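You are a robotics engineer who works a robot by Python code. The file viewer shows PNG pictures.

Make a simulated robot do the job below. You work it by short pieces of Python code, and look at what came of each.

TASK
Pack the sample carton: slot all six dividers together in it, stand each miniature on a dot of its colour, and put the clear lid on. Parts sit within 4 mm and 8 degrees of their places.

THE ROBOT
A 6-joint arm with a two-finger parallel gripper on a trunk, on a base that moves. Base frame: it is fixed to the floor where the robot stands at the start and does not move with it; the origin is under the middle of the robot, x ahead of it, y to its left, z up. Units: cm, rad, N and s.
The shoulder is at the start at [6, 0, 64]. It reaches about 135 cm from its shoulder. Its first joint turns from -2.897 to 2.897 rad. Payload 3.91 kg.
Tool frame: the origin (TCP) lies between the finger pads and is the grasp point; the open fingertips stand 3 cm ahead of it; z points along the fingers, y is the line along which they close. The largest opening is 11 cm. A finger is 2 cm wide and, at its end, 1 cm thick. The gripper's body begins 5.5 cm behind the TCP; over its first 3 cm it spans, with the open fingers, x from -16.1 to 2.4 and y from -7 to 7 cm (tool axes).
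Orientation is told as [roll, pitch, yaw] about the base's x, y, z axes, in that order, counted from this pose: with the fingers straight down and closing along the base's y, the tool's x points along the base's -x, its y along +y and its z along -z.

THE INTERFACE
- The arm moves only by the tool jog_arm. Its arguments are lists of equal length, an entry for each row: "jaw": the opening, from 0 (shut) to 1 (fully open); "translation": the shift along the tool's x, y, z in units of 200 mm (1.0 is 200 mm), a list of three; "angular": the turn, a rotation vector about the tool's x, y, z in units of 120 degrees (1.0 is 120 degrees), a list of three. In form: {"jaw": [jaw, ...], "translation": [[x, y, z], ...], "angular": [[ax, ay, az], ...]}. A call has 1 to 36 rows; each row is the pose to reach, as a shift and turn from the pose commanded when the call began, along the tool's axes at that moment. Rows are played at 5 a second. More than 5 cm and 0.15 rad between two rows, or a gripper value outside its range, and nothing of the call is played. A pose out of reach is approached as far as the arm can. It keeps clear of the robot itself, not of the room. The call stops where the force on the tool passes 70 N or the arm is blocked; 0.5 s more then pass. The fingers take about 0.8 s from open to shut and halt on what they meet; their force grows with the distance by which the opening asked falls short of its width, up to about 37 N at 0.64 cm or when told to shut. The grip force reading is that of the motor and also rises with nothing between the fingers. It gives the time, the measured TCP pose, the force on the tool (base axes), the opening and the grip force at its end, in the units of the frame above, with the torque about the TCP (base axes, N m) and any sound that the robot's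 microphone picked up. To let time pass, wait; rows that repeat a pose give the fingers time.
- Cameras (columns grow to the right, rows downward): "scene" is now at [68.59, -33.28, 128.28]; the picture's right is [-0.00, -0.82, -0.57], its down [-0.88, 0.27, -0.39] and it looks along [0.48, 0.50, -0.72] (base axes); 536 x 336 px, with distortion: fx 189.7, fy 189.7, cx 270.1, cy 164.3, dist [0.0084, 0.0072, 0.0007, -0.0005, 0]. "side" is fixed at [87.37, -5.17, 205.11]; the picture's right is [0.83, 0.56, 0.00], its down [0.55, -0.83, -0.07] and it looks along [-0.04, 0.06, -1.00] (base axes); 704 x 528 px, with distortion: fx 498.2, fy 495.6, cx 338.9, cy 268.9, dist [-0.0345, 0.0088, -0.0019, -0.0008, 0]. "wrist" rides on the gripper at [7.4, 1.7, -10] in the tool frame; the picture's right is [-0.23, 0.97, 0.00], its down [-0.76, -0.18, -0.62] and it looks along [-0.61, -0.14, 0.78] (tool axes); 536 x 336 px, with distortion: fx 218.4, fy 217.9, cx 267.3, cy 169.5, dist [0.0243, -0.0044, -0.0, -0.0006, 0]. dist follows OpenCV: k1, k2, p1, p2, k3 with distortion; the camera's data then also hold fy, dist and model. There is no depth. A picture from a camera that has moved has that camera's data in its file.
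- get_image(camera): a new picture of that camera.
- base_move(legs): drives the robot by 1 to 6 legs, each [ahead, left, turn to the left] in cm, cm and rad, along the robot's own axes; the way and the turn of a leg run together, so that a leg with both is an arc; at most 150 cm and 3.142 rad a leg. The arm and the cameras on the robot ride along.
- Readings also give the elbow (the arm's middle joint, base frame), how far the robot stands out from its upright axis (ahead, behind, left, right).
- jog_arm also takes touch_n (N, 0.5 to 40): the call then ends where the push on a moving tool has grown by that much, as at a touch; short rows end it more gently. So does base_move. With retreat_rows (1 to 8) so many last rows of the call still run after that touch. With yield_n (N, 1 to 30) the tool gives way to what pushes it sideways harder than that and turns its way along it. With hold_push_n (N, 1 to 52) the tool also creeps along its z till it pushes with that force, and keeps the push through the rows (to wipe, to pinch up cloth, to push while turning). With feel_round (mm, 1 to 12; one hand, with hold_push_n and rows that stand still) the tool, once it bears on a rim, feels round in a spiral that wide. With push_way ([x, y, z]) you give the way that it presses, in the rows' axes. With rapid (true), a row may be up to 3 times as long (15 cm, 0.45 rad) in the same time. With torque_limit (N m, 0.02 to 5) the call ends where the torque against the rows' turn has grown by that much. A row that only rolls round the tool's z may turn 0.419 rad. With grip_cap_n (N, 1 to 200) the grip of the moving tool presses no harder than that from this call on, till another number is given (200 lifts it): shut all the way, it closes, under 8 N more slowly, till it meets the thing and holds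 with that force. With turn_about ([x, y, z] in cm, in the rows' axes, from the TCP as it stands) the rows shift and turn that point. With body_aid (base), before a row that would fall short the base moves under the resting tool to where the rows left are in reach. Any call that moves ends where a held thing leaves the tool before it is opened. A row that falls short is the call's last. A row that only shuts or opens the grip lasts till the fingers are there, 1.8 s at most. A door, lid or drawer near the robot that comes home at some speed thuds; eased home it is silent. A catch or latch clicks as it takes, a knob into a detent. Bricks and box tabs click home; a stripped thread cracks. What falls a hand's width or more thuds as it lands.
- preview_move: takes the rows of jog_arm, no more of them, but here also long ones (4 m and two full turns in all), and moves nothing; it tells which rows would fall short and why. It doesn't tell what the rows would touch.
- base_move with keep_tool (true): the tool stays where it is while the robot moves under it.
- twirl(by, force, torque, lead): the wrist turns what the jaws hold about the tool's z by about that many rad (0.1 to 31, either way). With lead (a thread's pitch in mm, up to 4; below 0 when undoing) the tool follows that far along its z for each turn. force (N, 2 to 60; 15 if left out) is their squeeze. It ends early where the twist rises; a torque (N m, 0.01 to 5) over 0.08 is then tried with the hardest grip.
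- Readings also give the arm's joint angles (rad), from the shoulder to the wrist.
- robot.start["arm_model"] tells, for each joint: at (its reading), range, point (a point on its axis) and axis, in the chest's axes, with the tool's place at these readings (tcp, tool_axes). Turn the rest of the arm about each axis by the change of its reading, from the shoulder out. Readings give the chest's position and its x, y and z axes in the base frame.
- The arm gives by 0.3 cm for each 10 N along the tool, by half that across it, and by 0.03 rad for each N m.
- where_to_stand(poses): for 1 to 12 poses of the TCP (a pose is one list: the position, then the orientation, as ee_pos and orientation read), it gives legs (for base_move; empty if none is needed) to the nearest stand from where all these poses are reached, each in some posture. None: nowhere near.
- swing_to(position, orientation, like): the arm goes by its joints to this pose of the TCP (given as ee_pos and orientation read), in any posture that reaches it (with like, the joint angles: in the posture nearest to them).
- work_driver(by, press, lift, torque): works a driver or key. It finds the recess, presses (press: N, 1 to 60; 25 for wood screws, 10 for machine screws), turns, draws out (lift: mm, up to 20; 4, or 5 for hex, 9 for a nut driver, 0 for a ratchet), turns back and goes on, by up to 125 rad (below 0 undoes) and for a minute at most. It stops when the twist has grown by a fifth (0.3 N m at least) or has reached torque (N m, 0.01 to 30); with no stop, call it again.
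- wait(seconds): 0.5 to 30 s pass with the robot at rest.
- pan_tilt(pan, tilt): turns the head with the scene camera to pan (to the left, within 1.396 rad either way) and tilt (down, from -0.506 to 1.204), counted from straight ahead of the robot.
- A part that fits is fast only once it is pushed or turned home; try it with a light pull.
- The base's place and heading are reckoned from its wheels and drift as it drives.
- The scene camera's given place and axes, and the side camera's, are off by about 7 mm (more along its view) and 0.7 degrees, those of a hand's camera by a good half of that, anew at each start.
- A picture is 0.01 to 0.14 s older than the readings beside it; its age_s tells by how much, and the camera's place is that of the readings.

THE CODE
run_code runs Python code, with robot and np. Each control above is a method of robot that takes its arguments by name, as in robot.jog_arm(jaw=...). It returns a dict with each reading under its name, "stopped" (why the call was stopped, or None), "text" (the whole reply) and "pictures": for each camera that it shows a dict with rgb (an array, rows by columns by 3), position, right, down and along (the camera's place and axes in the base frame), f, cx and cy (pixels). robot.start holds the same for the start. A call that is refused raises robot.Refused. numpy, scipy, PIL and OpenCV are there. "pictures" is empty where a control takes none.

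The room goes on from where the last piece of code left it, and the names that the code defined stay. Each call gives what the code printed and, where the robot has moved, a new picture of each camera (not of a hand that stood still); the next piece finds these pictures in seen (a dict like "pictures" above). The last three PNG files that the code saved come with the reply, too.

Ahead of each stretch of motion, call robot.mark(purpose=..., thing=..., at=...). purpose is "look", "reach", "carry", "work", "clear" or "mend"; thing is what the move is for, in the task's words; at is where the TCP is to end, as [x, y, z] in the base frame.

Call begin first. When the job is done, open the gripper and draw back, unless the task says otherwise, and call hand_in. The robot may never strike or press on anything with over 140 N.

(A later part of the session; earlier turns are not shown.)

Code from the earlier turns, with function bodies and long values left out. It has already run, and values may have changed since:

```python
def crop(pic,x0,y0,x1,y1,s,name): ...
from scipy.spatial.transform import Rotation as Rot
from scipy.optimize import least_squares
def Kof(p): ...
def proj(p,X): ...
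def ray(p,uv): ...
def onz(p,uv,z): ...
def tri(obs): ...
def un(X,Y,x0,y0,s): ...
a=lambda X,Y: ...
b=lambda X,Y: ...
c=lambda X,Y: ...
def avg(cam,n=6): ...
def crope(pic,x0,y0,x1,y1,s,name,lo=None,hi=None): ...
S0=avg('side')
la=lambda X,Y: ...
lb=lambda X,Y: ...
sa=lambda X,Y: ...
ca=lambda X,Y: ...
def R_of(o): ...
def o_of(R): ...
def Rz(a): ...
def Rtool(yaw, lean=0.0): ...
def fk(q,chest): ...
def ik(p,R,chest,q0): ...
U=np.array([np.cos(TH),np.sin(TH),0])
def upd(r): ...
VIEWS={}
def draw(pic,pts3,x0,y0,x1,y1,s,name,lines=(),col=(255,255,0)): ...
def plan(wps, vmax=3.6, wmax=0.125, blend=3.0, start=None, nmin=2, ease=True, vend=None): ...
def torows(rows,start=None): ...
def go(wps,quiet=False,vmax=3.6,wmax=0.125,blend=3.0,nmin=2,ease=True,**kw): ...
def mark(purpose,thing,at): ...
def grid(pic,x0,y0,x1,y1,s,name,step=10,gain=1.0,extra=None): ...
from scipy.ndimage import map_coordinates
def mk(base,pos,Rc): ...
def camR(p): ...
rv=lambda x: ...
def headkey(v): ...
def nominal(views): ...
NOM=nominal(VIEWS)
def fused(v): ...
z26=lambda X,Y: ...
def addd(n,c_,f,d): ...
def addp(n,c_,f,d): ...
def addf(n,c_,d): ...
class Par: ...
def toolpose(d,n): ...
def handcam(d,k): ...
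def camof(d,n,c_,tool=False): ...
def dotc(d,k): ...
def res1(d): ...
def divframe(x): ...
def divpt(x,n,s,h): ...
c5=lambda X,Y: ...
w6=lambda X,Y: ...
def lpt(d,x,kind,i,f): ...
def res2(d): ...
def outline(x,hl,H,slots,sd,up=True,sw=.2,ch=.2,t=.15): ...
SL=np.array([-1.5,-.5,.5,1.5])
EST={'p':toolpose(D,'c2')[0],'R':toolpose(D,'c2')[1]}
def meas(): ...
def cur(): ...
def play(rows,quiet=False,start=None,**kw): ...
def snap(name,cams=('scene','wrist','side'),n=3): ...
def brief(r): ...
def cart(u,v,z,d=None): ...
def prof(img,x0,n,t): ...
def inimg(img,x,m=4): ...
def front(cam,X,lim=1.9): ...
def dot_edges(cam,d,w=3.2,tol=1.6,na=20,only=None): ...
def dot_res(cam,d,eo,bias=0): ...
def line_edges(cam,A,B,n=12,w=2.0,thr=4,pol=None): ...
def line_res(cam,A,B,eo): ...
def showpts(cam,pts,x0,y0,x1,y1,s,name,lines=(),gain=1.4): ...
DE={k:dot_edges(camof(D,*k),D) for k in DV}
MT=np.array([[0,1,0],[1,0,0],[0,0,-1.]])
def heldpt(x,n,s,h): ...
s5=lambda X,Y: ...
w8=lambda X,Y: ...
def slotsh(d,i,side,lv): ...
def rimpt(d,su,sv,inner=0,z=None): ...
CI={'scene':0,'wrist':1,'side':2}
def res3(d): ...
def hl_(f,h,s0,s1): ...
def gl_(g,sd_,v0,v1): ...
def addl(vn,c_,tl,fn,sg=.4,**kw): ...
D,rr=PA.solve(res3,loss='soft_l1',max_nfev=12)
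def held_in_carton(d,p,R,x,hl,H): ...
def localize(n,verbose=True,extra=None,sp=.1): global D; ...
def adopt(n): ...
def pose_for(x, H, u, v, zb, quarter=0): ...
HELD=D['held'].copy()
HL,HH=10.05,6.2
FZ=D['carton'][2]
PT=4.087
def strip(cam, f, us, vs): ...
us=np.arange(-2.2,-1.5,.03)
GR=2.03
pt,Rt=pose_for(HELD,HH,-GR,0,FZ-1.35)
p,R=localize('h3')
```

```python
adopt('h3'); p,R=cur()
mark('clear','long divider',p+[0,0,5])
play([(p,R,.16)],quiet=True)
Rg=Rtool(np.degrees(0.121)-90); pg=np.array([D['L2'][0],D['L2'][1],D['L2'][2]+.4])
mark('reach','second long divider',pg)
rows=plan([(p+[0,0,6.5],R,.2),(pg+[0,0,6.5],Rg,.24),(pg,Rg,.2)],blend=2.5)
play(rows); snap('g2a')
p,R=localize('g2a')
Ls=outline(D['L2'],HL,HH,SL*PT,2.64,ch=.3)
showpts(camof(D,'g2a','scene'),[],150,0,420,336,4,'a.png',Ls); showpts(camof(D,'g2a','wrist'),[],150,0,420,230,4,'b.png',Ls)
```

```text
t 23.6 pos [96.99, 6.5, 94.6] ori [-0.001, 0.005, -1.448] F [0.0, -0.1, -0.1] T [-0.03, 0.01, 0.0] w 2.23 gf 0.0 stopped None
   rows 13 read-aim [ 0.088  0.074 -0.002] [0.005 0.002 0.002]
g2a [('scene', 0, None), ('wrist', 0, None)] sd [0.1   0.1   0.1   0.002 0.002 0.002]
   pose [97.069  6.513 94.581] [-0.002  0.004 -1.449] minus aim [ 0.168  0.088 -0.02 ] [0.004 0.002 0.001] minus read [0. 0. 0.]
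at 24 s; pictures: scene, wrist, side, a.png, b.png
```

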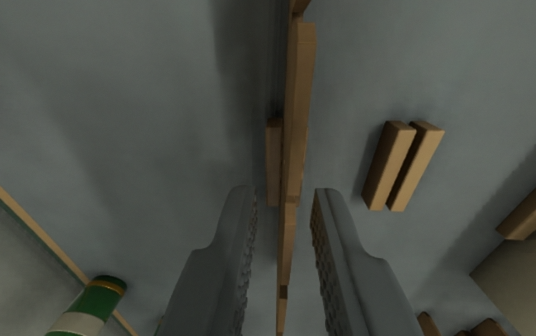

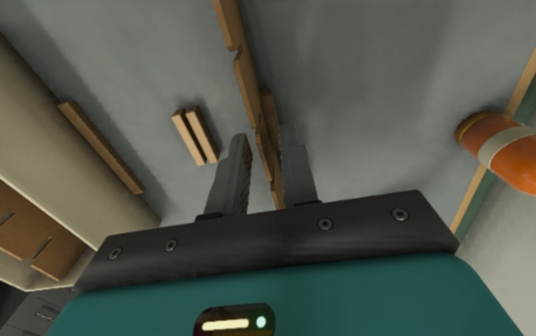

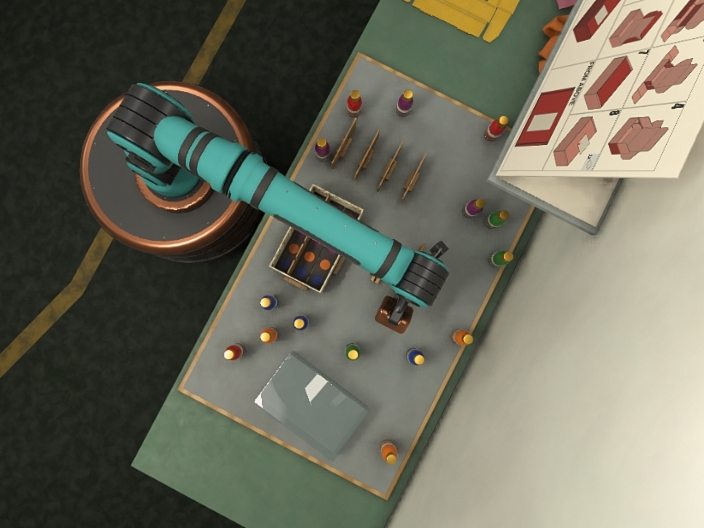

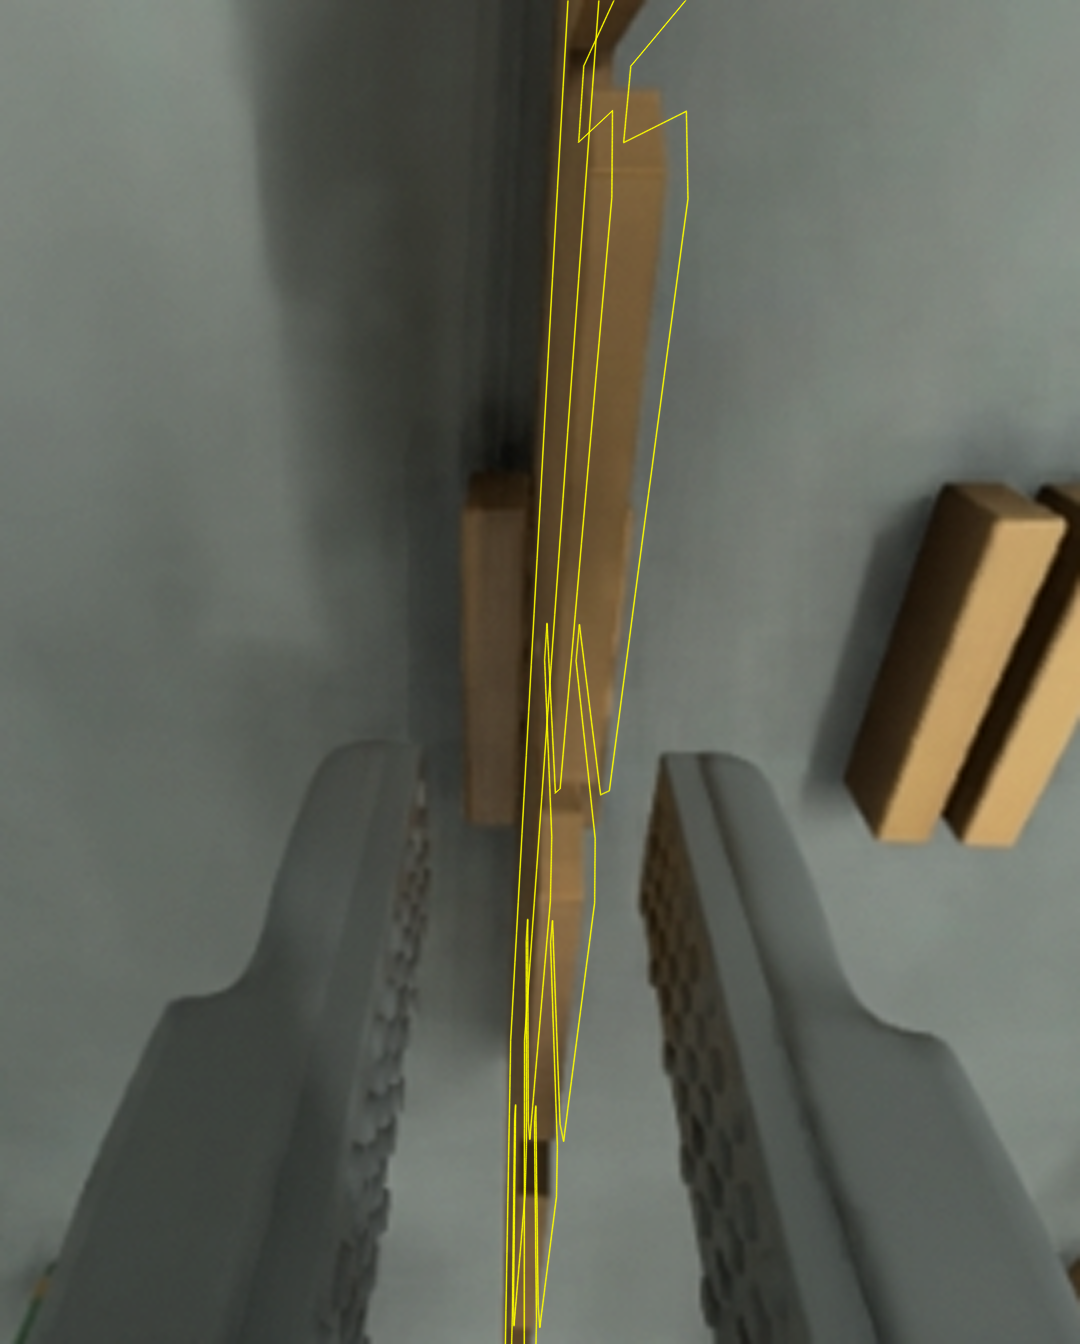

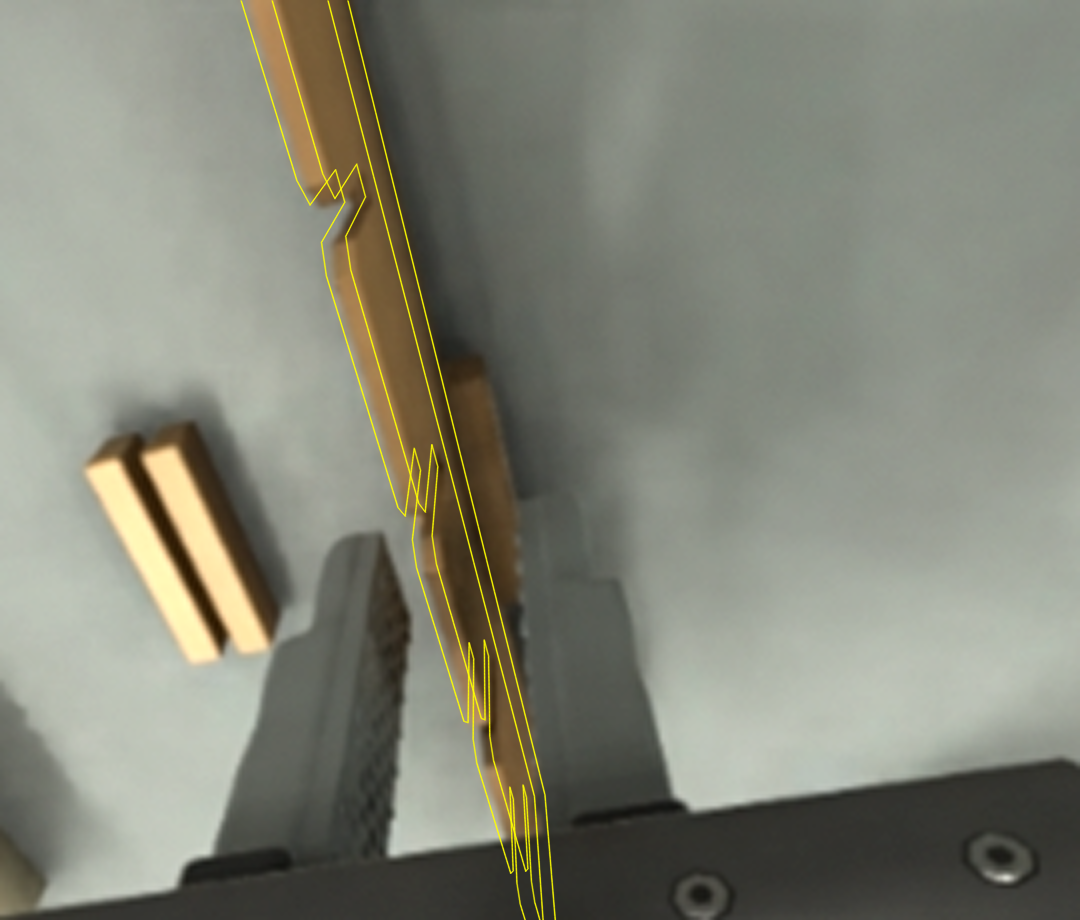

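```python
p,R=cur(); p=p-.07*U
play([(p,R,0.0)])
p,R=cur(); Rg=Rtool(np.degrees(D['carton'][3])-90)
t_=cart(GR,0,102.2)
mark('carry','second long divider',cart(GR,0,95.0))
go([(p+[0,0,2],R),(p+[-.3,0,8.8],R),(t_+[0,0,1.2],Rg),(t_,Rg)],blend=[1,3.5,1.2]); snap('h4'); p,R=localize('h4')
grid(VIEWS['h4']['scene'],250,0,340,260,5,'a.png',gain=2.2); grid(VIEWS['h4']['wrist'],190,0,310,170,8,'b.png',gain=1.8)
```

```text
t 24.2 pos [96.91, 6.49, 94.56] ori [-0.001, 0.005, -1.448] F [0.6, 0.3, 0.3] T [-0.01, -0.06, -0.05] w 0.21 gf 36.9 stopped None
   rows 1 read-aim [ 0.078  0.072 -0.042] [0.005 0.002 0.002]
t 26.8 pos [77.06, 3.93, 102.15] ori [-0.001, 0.002, -1.439] F [0.0, -0.9, -0.7] T [-0.01, 0.02, 0.02] w 0.21 gf 37.3 stopped None
   rows 11 read-aim [-0.073 -0.045 -0.05 ] [0.002 0.001 0.009]
h4 [('scene', 131, 0.15), ('wrist', 120, 0.19)] sd [0.021 0.018 0.009 0.001 0.001 0.001]
   pose [ 77.145   3.891 102.158] [ 0.001  0.005 -1.442] minus aim [ 0.012 -0.084 -0.042] [0.005 0.    0.006] minus read [0.005 0.033 0.018]
at 27 s; pictures: scene, wrist, side, a.png, b.png
```

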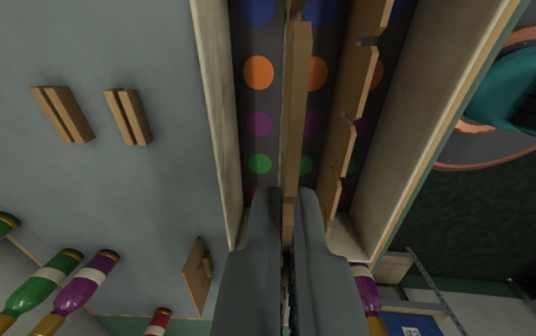

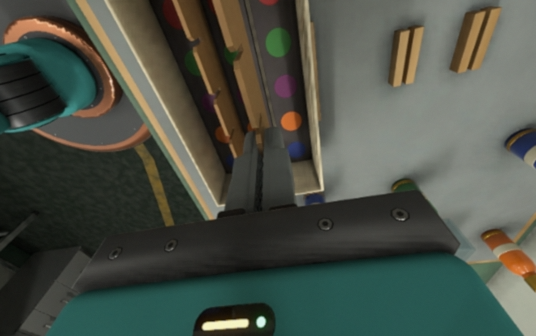

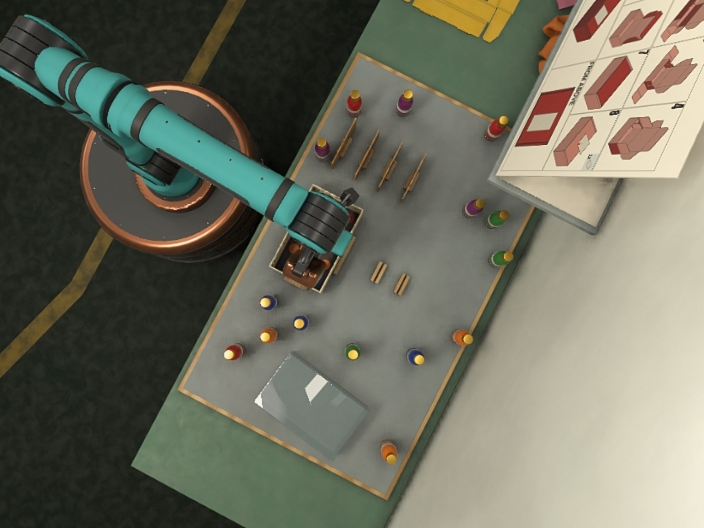

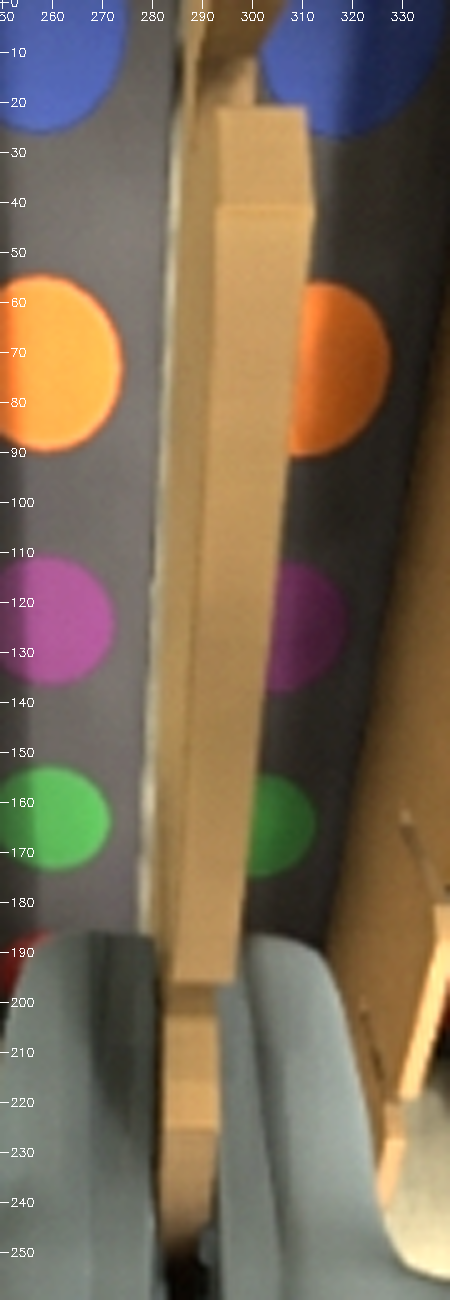

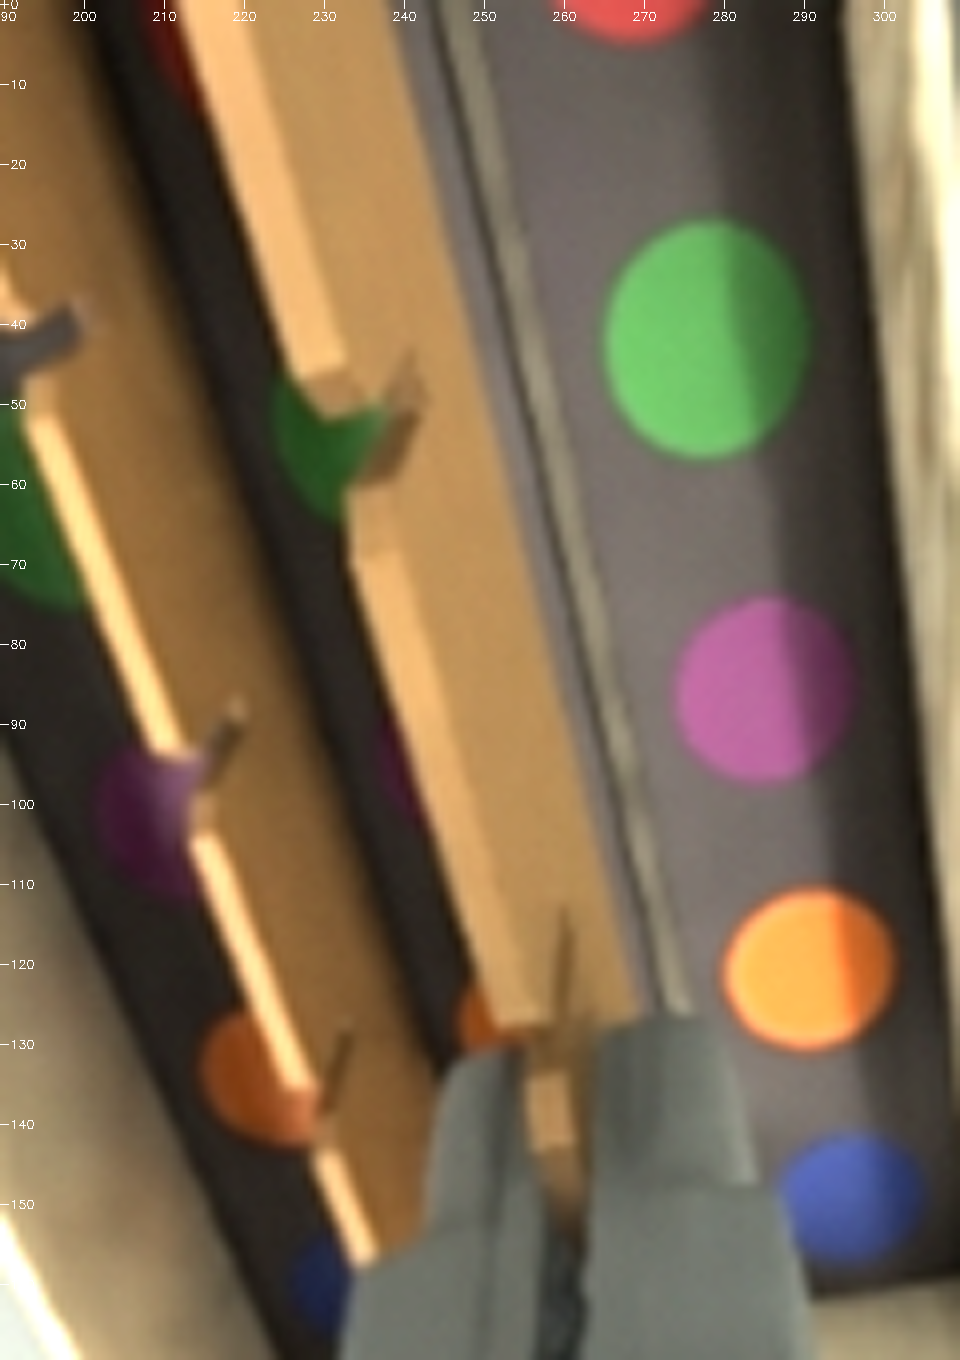

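```python
HO2=[('scene',-1.5,1,'t',1,s5(216,208)),('scene',-1.5,1,'t',-1,s5(315,208)),('scene',-1.5,1,'c',1,s5(217,106)),('scene',-1.5,1,'c',-1,s5(304,106)),
('scene',-.5,-1,'t',1,s5(173,982)),('scene',-.5,-1,'t',-1,s5(235,982)),('scene',-.5,1,'t',1,s5(163,1128)),('scene',-.5,1,'t',-1,s5(218,1128)),('scene',-.5,1,'c',-1,s5(215,1015)),
('wrist',1.5,1,'t',-1,w8(293,380)),('wrist',1.5,1,'t',1,w8(347,367)),('wrist',1.5,-1,'t',-1,w8(350,562)),('wrist',1.5,-1,'t',1,w8(398,550)),('wrist',1.5,-1,'c',-1,w8(346,493)),
('wrist',.5,1,'t',-1,w8(498,1027)),('wrist',.5,-1,'t',-1,w8(535,1151)),('wrist',.5,-1,'t',1,w8(573,1145)),('wrist',.5,-1,'c',-1,w8(527,1075))]
def fit_held(n,obs,x0,lines):
    cams={c_:camof(D,n,c_,True) for c_ in('scene','wrist')}; x=x0.copy()
    for it in range(2):
        E=[(c_,fn,line_edges(cams[c_],*fn(dict(D,held=x)),n=10,w=1.5)) for c_,fn in lines] if it else []
        def f(y):
            o=[(proj(cams[c_],heldpt(y,f_*D['slot'][3],*slotsh(D,i,sd_,lv)))[0]-u)/.5 for c_,i,sd_,lv,f_,u in obs]
            o+=[line_res(cams[c_],*fn(dict(D,held=y)),eo)/.4 for c_,fn,eo in E]
            return np.concatenate(o+[(y-x0)/[.05,.5,.5,.004,.004,.006]])
        s=least_squares(f,x,loss='soft_l1',x_scale=[1,1,1,.1,.1,.1]);x=s.x
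    print('held',x,'rms',np.sqrt((s.fun**2).mean())); return x
HELD2=fit_held('h4',HO2,HELD,[('scene',hl_(-1,0,-5.4,-2.7)),('wrist',hl_(-1,0,2.8,5.4)),('wrist',hl_(1,1,0,8))])
adopt('h4'); p,R=cur(); print(held_in_carton(D,p,R,HELD2,HL,HH))
pt,Rt=pose_for(HELD2,HH,GR,0.02,FZ+.5); print(pt,o_of(Rt),p)
go([(np.r_[pt[:2],p[2]-.25],Rt),(pt,Rt)],vmax=.8,blend=.1,touch_n=4)
snap('h5'); p,R=localize('h5'); print(held_in_carton(D,p,R,HELD2,HL,HH))
```

```text
held [-0.045 -0.163 -0.283  0.003 -0.003  0.001] rms 0.5919545199403096
[[  2.1   -10.257   6.378]
 [  2.013  -0.208   6.439]
 [  1.925   9.842   6.501]
 [  1.988  -0.246  12.639]]
[77.157  4.162 96.217] [-0.003 -0.001 -1.451] [ 77.145   3.891 102.158]
t 29.8 pos [77.18, 4.2, 96.37] ori [-0.002, -0.006, -1.449] F [-0.2, 0.2, 0.6] T [0.01, 0.03, 0.03] w 0.21 gf 36.7 stopped None
   rows 10 read-aim [0.023 0.038 0.153] [-0.004 -0.002  0.002]
h5 [('scene', 81, 0.19), ('wrist', 109, 0.17)] sd [0.013 0.01  0.006 0.001 0.002 0.001]
   pose [77.207  4.22  96.28 ] [-0.002 -0.004 -1.451] minus aim [0.051 0.058 0.063] [-0.002 -0.002  0.   ] minus read [ 0.034  0.055 -0.019]
[[ 2.097 -9.994  0.587]
 [ 2.096  0.056  0.563]
 [ 2.094 10.106  0.54 ]
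 [ 2.088  0.071  6.763]]
at 30 s; pictures: scene, wrist, side
```

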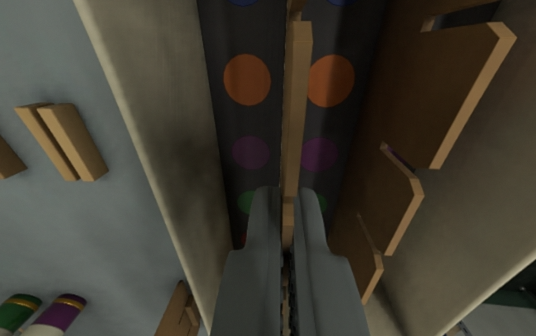

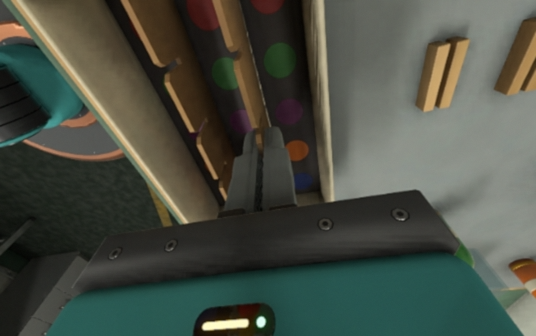

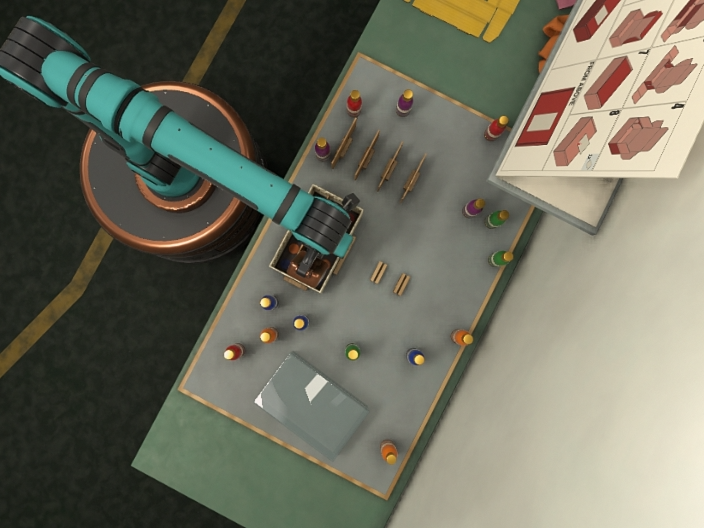

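```python
adopt('h5')
pt,Rt=pose_for(HELD2,HH,GR,0.02,FZ-1.25); p,R=cur()
mark('work','second long divider',pt+[0,0,.4])
go([(np.r_[pt[:2],p[2]-.2],R),(pt,R)],vmax=.3,blend=.05,ease=False,touch_n=7)
snap('h6'); p,R=localize('h6'); print(held_in_carton(D,p,R,HELD2,HL,HH))
grid(VIEWS['h1']['scene'],140,220,240,330,9,'a.png',gain=2); grid(VIEWS['c2']['scene'],270,225,536,336,5,'b.png',gain=1.8); grid(S0,320,105,440,215,10,'c.png',gain=1.3)
```

```text
t 31.9 pos [77.05, 4.14, 95.0] ori [0.0, -0.001, -1.45] F [0.4, -0.5, 0.9] T [0.16, 0.0, -0.01] w 0.21 gf 37.0 stopped stopped in row 7: the force on the tool changed by as much as was asked; the commanded pose now lies on the row's line, as far along as the tool got
   > stopped in row 7: the force on the tool changed by as much as was asked; the commanded pose now lies on the row's line, as far along as the tool got
   rows 7 read-aim [-0.107 -0.022  0.533] [ 0.003 -0.002  0.001]
h6 [('scene', 75, 0.14), ('wrist', 106, 0.15)] sd [0.01  0.007 0.005 0.001 0.002 0.001]
   pose [77.129  4.091 94.931] [-0.001  0.001 -1.451] minus aim [ 0.079 -0.049 -0.069] [ 0.002  0.002 -0.001] minus read [-0.024  0.022 -0.053]
[[  2.007 -10.081  -0.811]
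 [  2.008  -0.031  -0.787]
 [  2.009  10.018  -0.762]
 [  1.994  -0.047   5.413]]
at 32 s; pictures: scene, wrist, side, a.png, b.png, c.png
```

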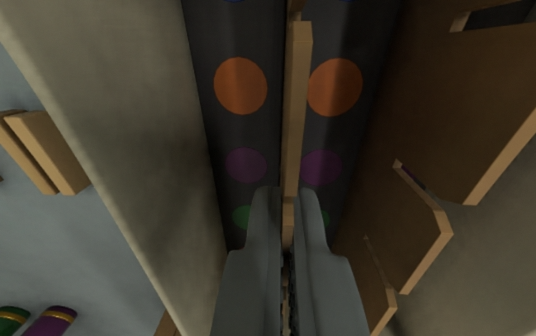

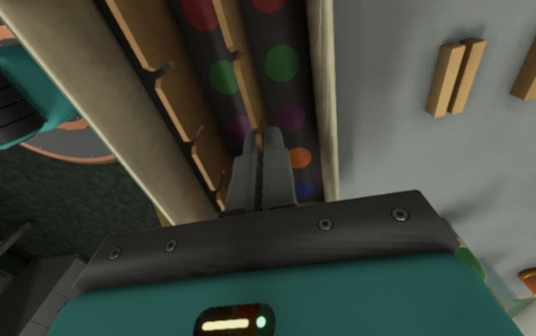

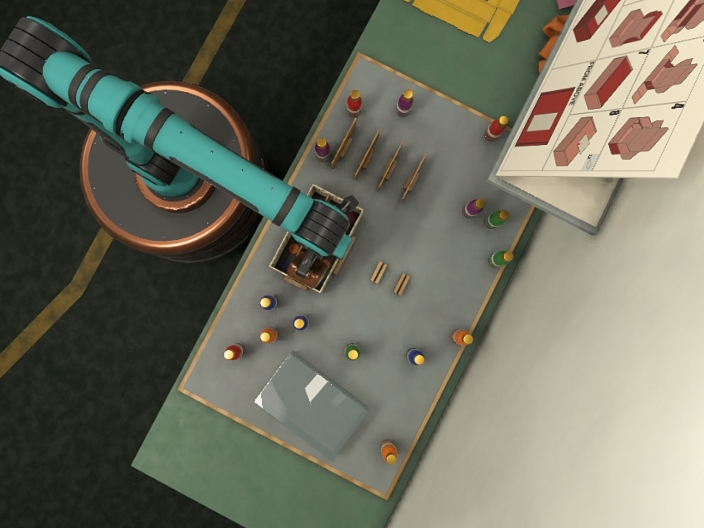

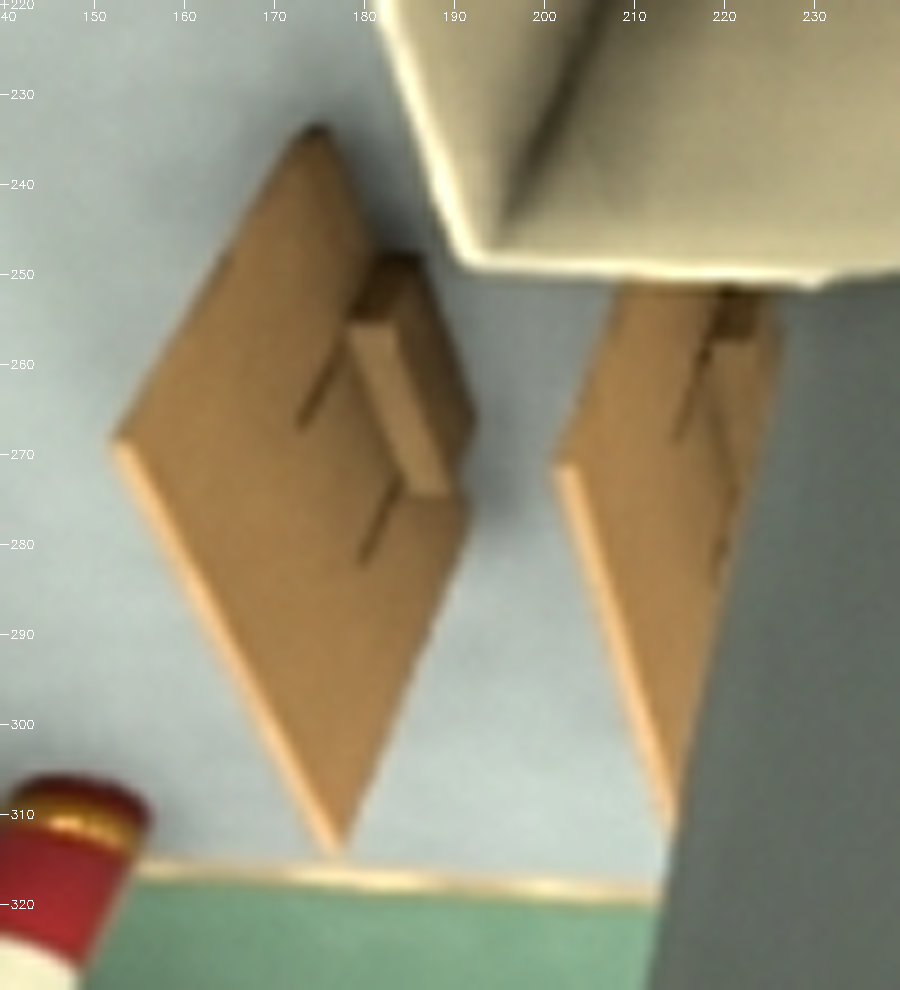

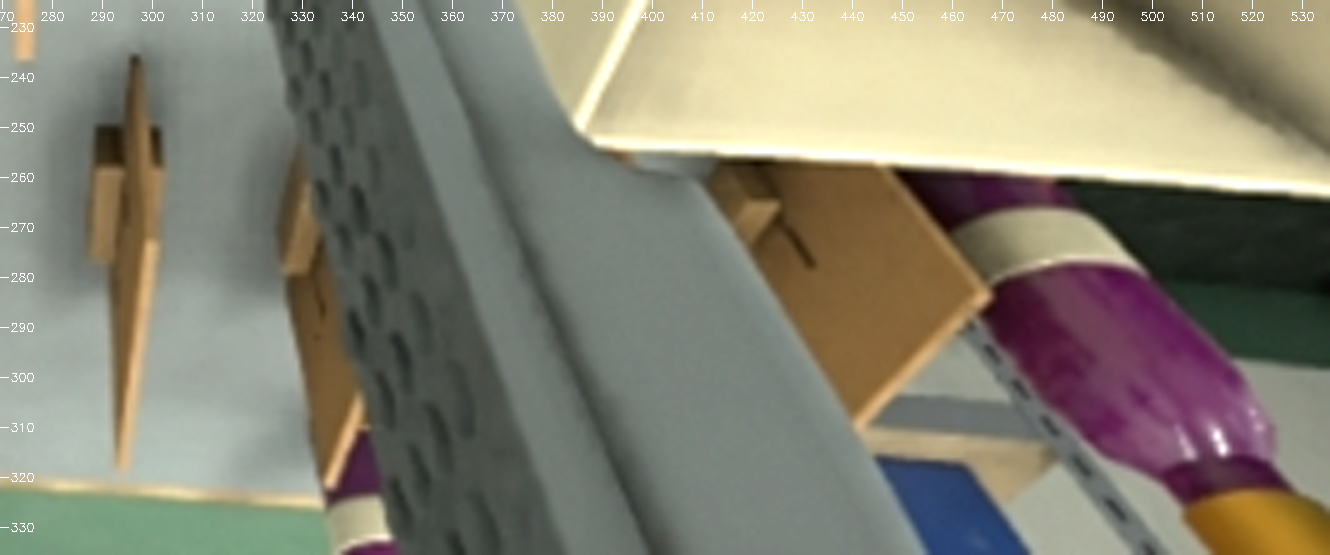

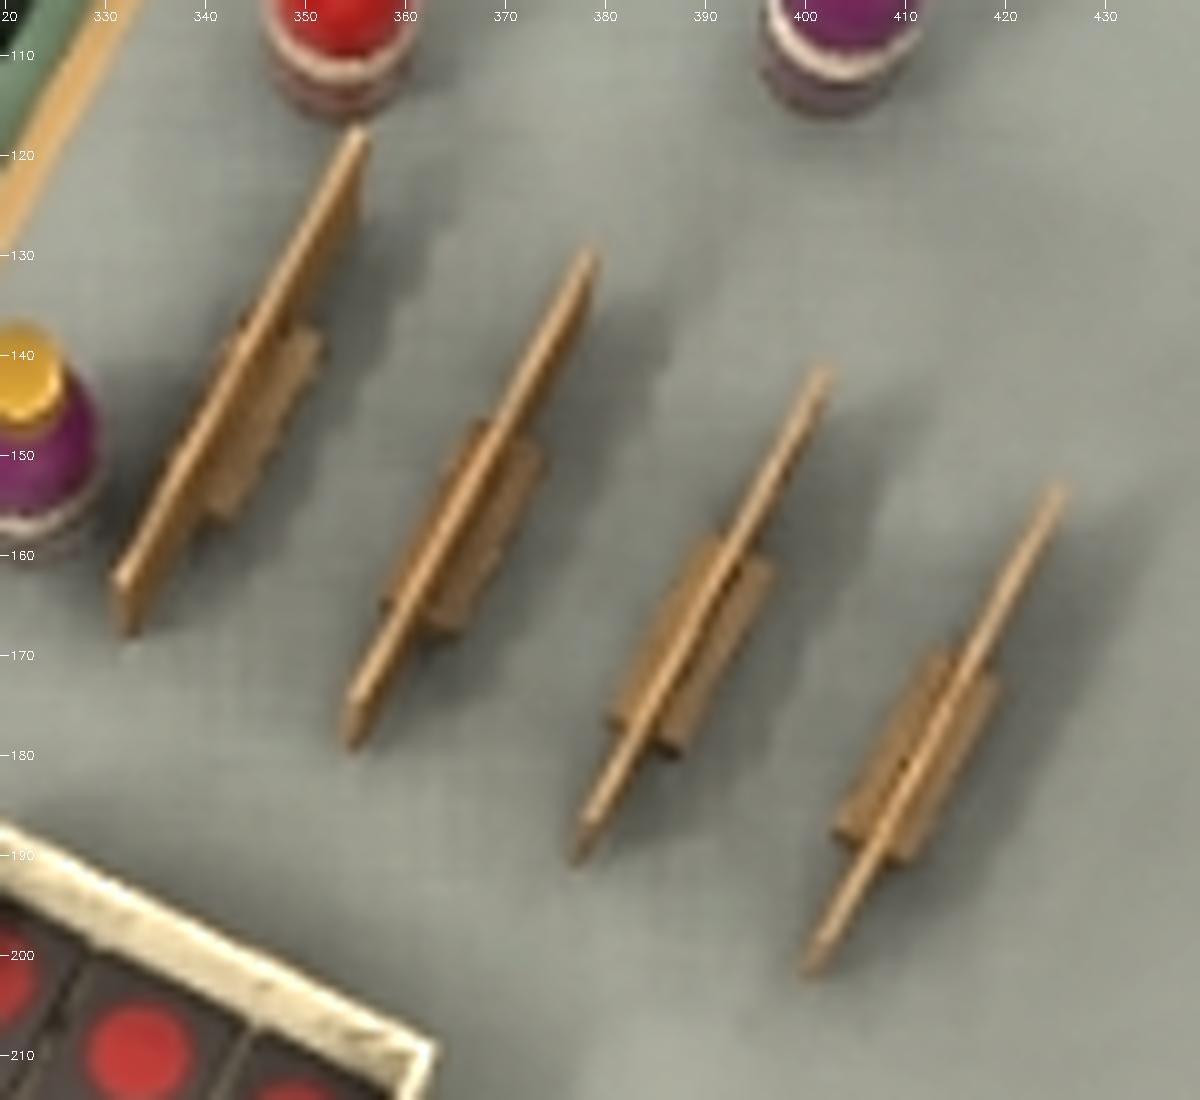

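```python
a9=lambda X,Y:un(X,Y,140,220,9); b5=lambda X,Y:un(X,Y,270,225,5); c10=lambda X,Y:un(X,Y,320,105,10)
SO=[('start','side','S1',1,0,0,c10(358,127)),('start','side','S1',-1,0,0,c10(119,588)),('start','side','S1',-1,1,0,c10(128,637)),
('start','side','S2',1,0,0,c10(590,250)),('start','side','S2',-1,0,0,c10(352,712)),('start','side','S2',-1,1,0,c10(352,752)),
('start','side','S3',1,0,0,c10(825,367)),('start','side','S3',-1,0,0,c10(588,830)),('start','side','S3',-1,1,0,c10(576,867)),
('start','side','S4',1,0,0,c10(1059,485)),('start','side','S4',-1,1,0,c10(807,978)),
('h1','scene','S3',-1,0,0,a9(119,441)),('h1','scene','S3',1,0,0,a9(336,856)),('h1','scene','S3',-1,1,0,a9(316,124)),('h1','scene','S3',1,1,-1,a9(472,505)),
('h1','scene','S2',-1,0,0,a9(563,463)),
('c2','scene','S4',-1,0,0,b5(152,241)),('c2','scene','S4',1,0,0,b5(121,470)),('c2','scene','S4',-1,1,0,b5(135,55)),
('c2','scene','S3',1,0,0,b5(329,488)),('c2','scene','S2',-1,0,0,b5(988,297)),('c2','scene','S2',1,0,0,b5(857,428)),
('c1','scene','S4',-1,1,0,c5(477,905)),('c1','scene','S4',-1,0,0,c5(374,1016))]
# which divider is which in the hand pictures: test by the side camera's estimate
for k,u in (('S1',c10(238,357)),('S2',c10(471,481)),('S3',c10(706,598)),('S4',c10(940,716))):
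    X=onz(camof(D,'start','side'),u,93.5)[0]; print(k,X,[ (n,proj(camof(D,n,'scene'),X)[0].round(0)) for n in ('h1','c2','c1')])
Ls=outline([*cart(-GR,0,FZ+5.4),D['carton'][3],0,0],HL,HH,SL*PT,2.64,ch=.3)
showpts(camof(D,'h6','scene'),[],300,0,536,336,4,'a.png',Ls); showpts(camof(D,'h6','wrist'),[],80,0,300,230,5,'b.png',Ls)
```

```text
S1 [67.319 25.809 93.5  ] [('h1', array([300., 303.])), ('c2', array([443., 310.])), ('c1', array([197., 282.]))]
S2 [73.323 26.427 93.5  ] [('h1', array([254., 299.])), ('c2', array([392., 305.])), ('c1', array([170., 272.]))]
S3 [79.255 27.207 93.5  ] [('h1', array([209., 297.])), ('c2', array([343., 302.])), ('c1', array([140., 261.]))]
S4 [85.167 27.958 93.5  ] [('h1', array([166., 294.])), ('c2', array([297., 299.])), ('c1', array([108., 250.]))]
at 32 s; pictures: a.png, b.png
```

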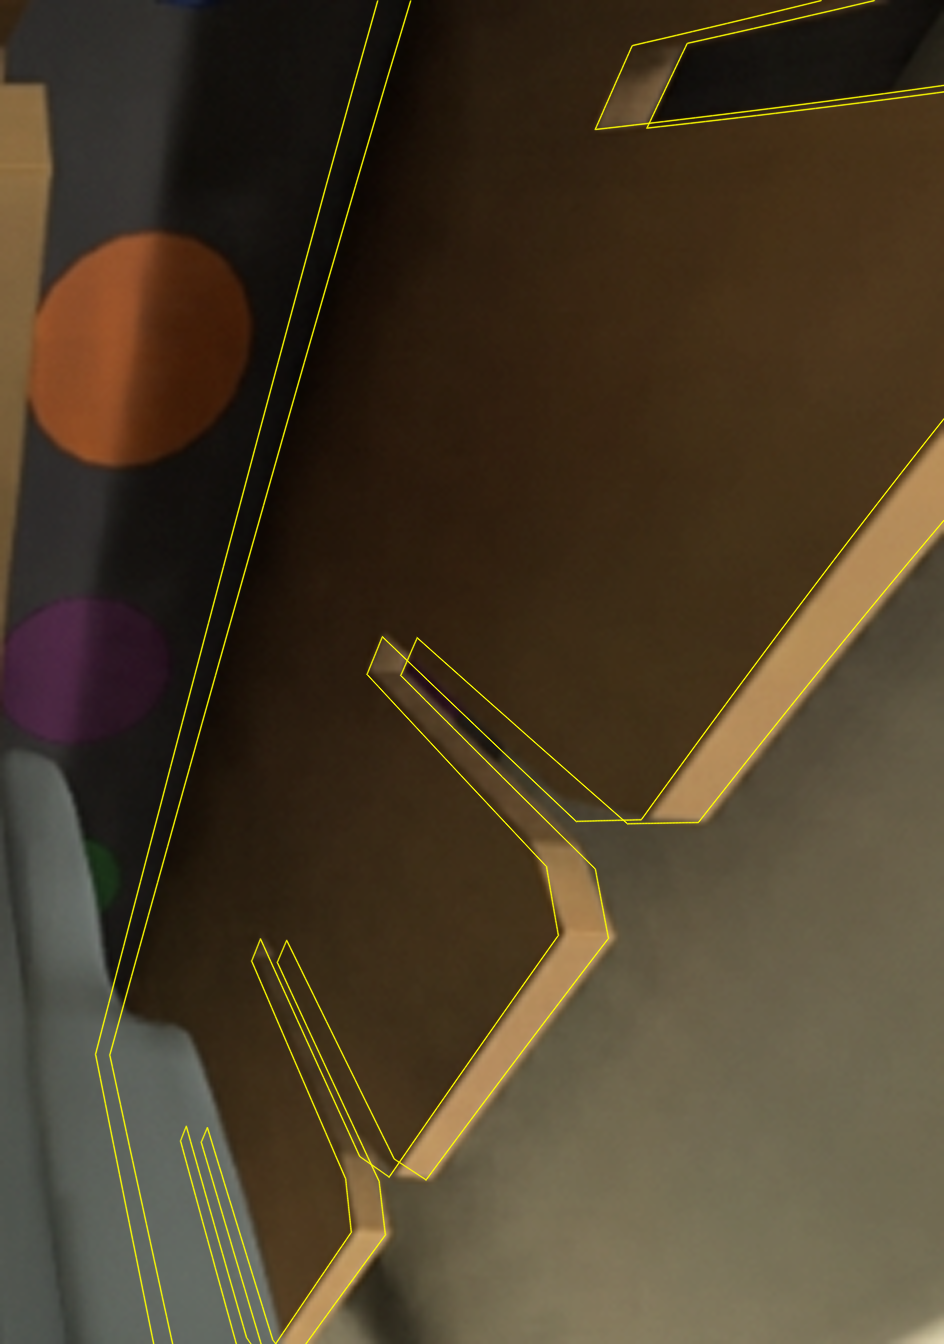

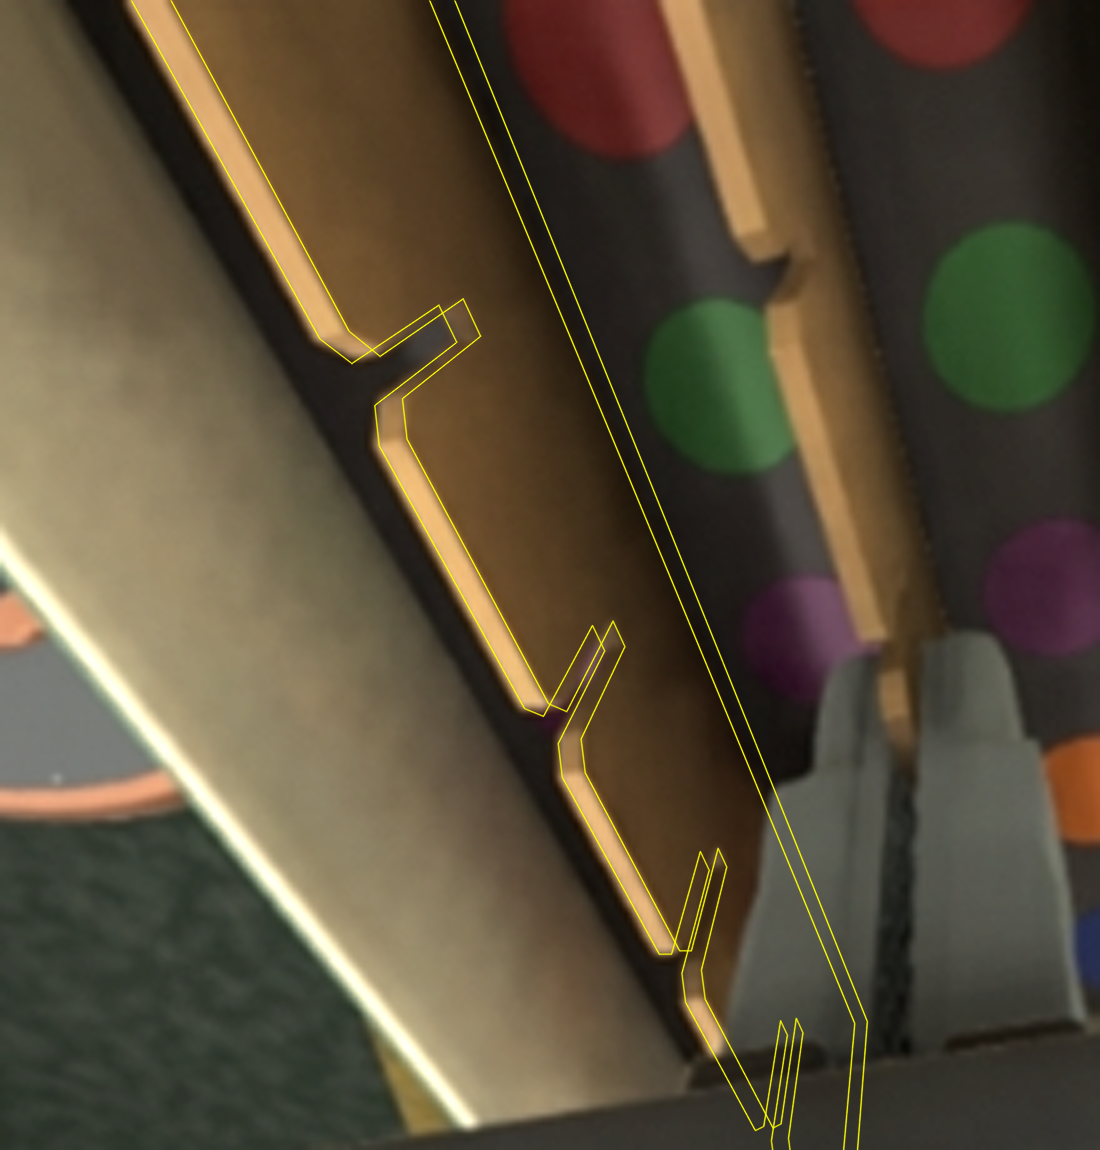

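```python
ren={('h1','S3'):'S4',('h1','S2'):'S3',('c2','S2'):'S1'}
SO=[(n,c_,ren.get((n,k),k),i,h,f,u) for n,c_,k,i,h,f,u in SO]
PS=Par()
for k,x in (('S1',[67.3,25.8]),('S2',[73.3,26.4]),('S3',[79.25,27.2]),('S4',[85.2,27.95])): PS.add(k,x+[.121],[2,2,.01])
PS.add('g',[93.5,6,5.4],[1,1,1]);PS.add('so',[0,0],.3)
CS={(n,c_):camof(D,n,c_) for n,c_,*_ in SO}
def sx(d,k): return np.array([d[k][0],d[k][1],d['g'][0],d[k][2],0,0])
def rs(d): return np.concatenate([(proj(CS[n,c_],divpt(sx(d,k),f*.15,i*d['g'][1],h*d['g'][2])+(np.r_[d['so'],0] if c_=='side' else 0))[0]-u)/.5 for n,c_,k,i,h,f,u in SO])
DS,rr=PS.solve(rs,loss='soft_l1'); print(DS,np.abs(rs(DS)).max())
adopt('h6'); p,R=cur()
mark('clear','second long divider',p+[0,0,5])
play([(p,R,.16)],quiet=True)
Rg=Rtool(np.degrees(0.121)-90); pg=np.r_[DS['S4'][:2],DS['g'][0]+1.0]
mark('reach','short divider',pg)
go([(p+[0,0,6.5],R,.2),(pg+[0,0,6.5],Rg,.24),(pg+[0,0,3.2],Rg,.22)],blend=2.5); snap('s4a'); localize('s4a')
def outlineS(x,hl=None,H=None,sd=2.8,sw=.2,cs=.3,chh=.5,t=.15):
    hl=hl or DS['g'][1];H=H or DS['g'][2]
    o=[(-hl,0),(hl,0),(hl,H)]
    for s in(PT/2,-PT/2): o+=[(s+sw+cs,H),(s+sw,H-chh),(s+sw,H-sd),(s-sw,H-sd),(s-sw,H-chh),(s-sw-cs,H)]
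    o+=[(-hl,H)];L=[]
    for n in(-t,t):
        Q=[divpt(x,n,s,h) for s,h in o];L+=[(Q[i],Q[(i+1)%len(Q)]) for i in range(len(Q))]
    return L
Ls=sum([outlineS(sx(DS,k)) for k in('S1','S2','S3','S4')],[])
showpts(camof(D,'s4a','scene'),[],200,0,536,336,4,'a.png',Ls); showpts(camof(D,'s4a','wrist'),[],0,0,340,230,4,'b.png',Ls)
```

```text
{'S1': array([67.156, 25.768,  0.144]), 'S2': array([73.241, 26.468,  0.124]), 'S3': array([79.246, 27.244,  0.123]), 'S4': array([85.184, 28.09 ,  0.125]), 'g': array([93.399,  5.891,  5.208]), 'so': array([0.038, 0.127])} 36.84261825493559
t 36.3 pos [85.21, 27.91, 97.46] ori [-0.006, -0.006, -1.451] F [0.0, -1.0, -0.2] T [0.01, 0.03, 0.02] w 2.53 gf 0.0 stopped None
   rows 12 read-aim [ 0.026 -0.18  -0.139] [-0.007  0.005 -0.001]
s4a [('scene', 0, None), ('wrist', 0, None)] sd [0.1   0.1   0.1   0.002 0.002 0.002]
   pose [85.188 27.901 97.461] [-0.005 -0.006 -1.451] minus aim [ 0.004 -0.19  -0.138] [-0.007  0.004 -0.001] minus read [0. 0. 0.]
at 36 s; pictures: scene, wrist, side, a.png, b.png
```

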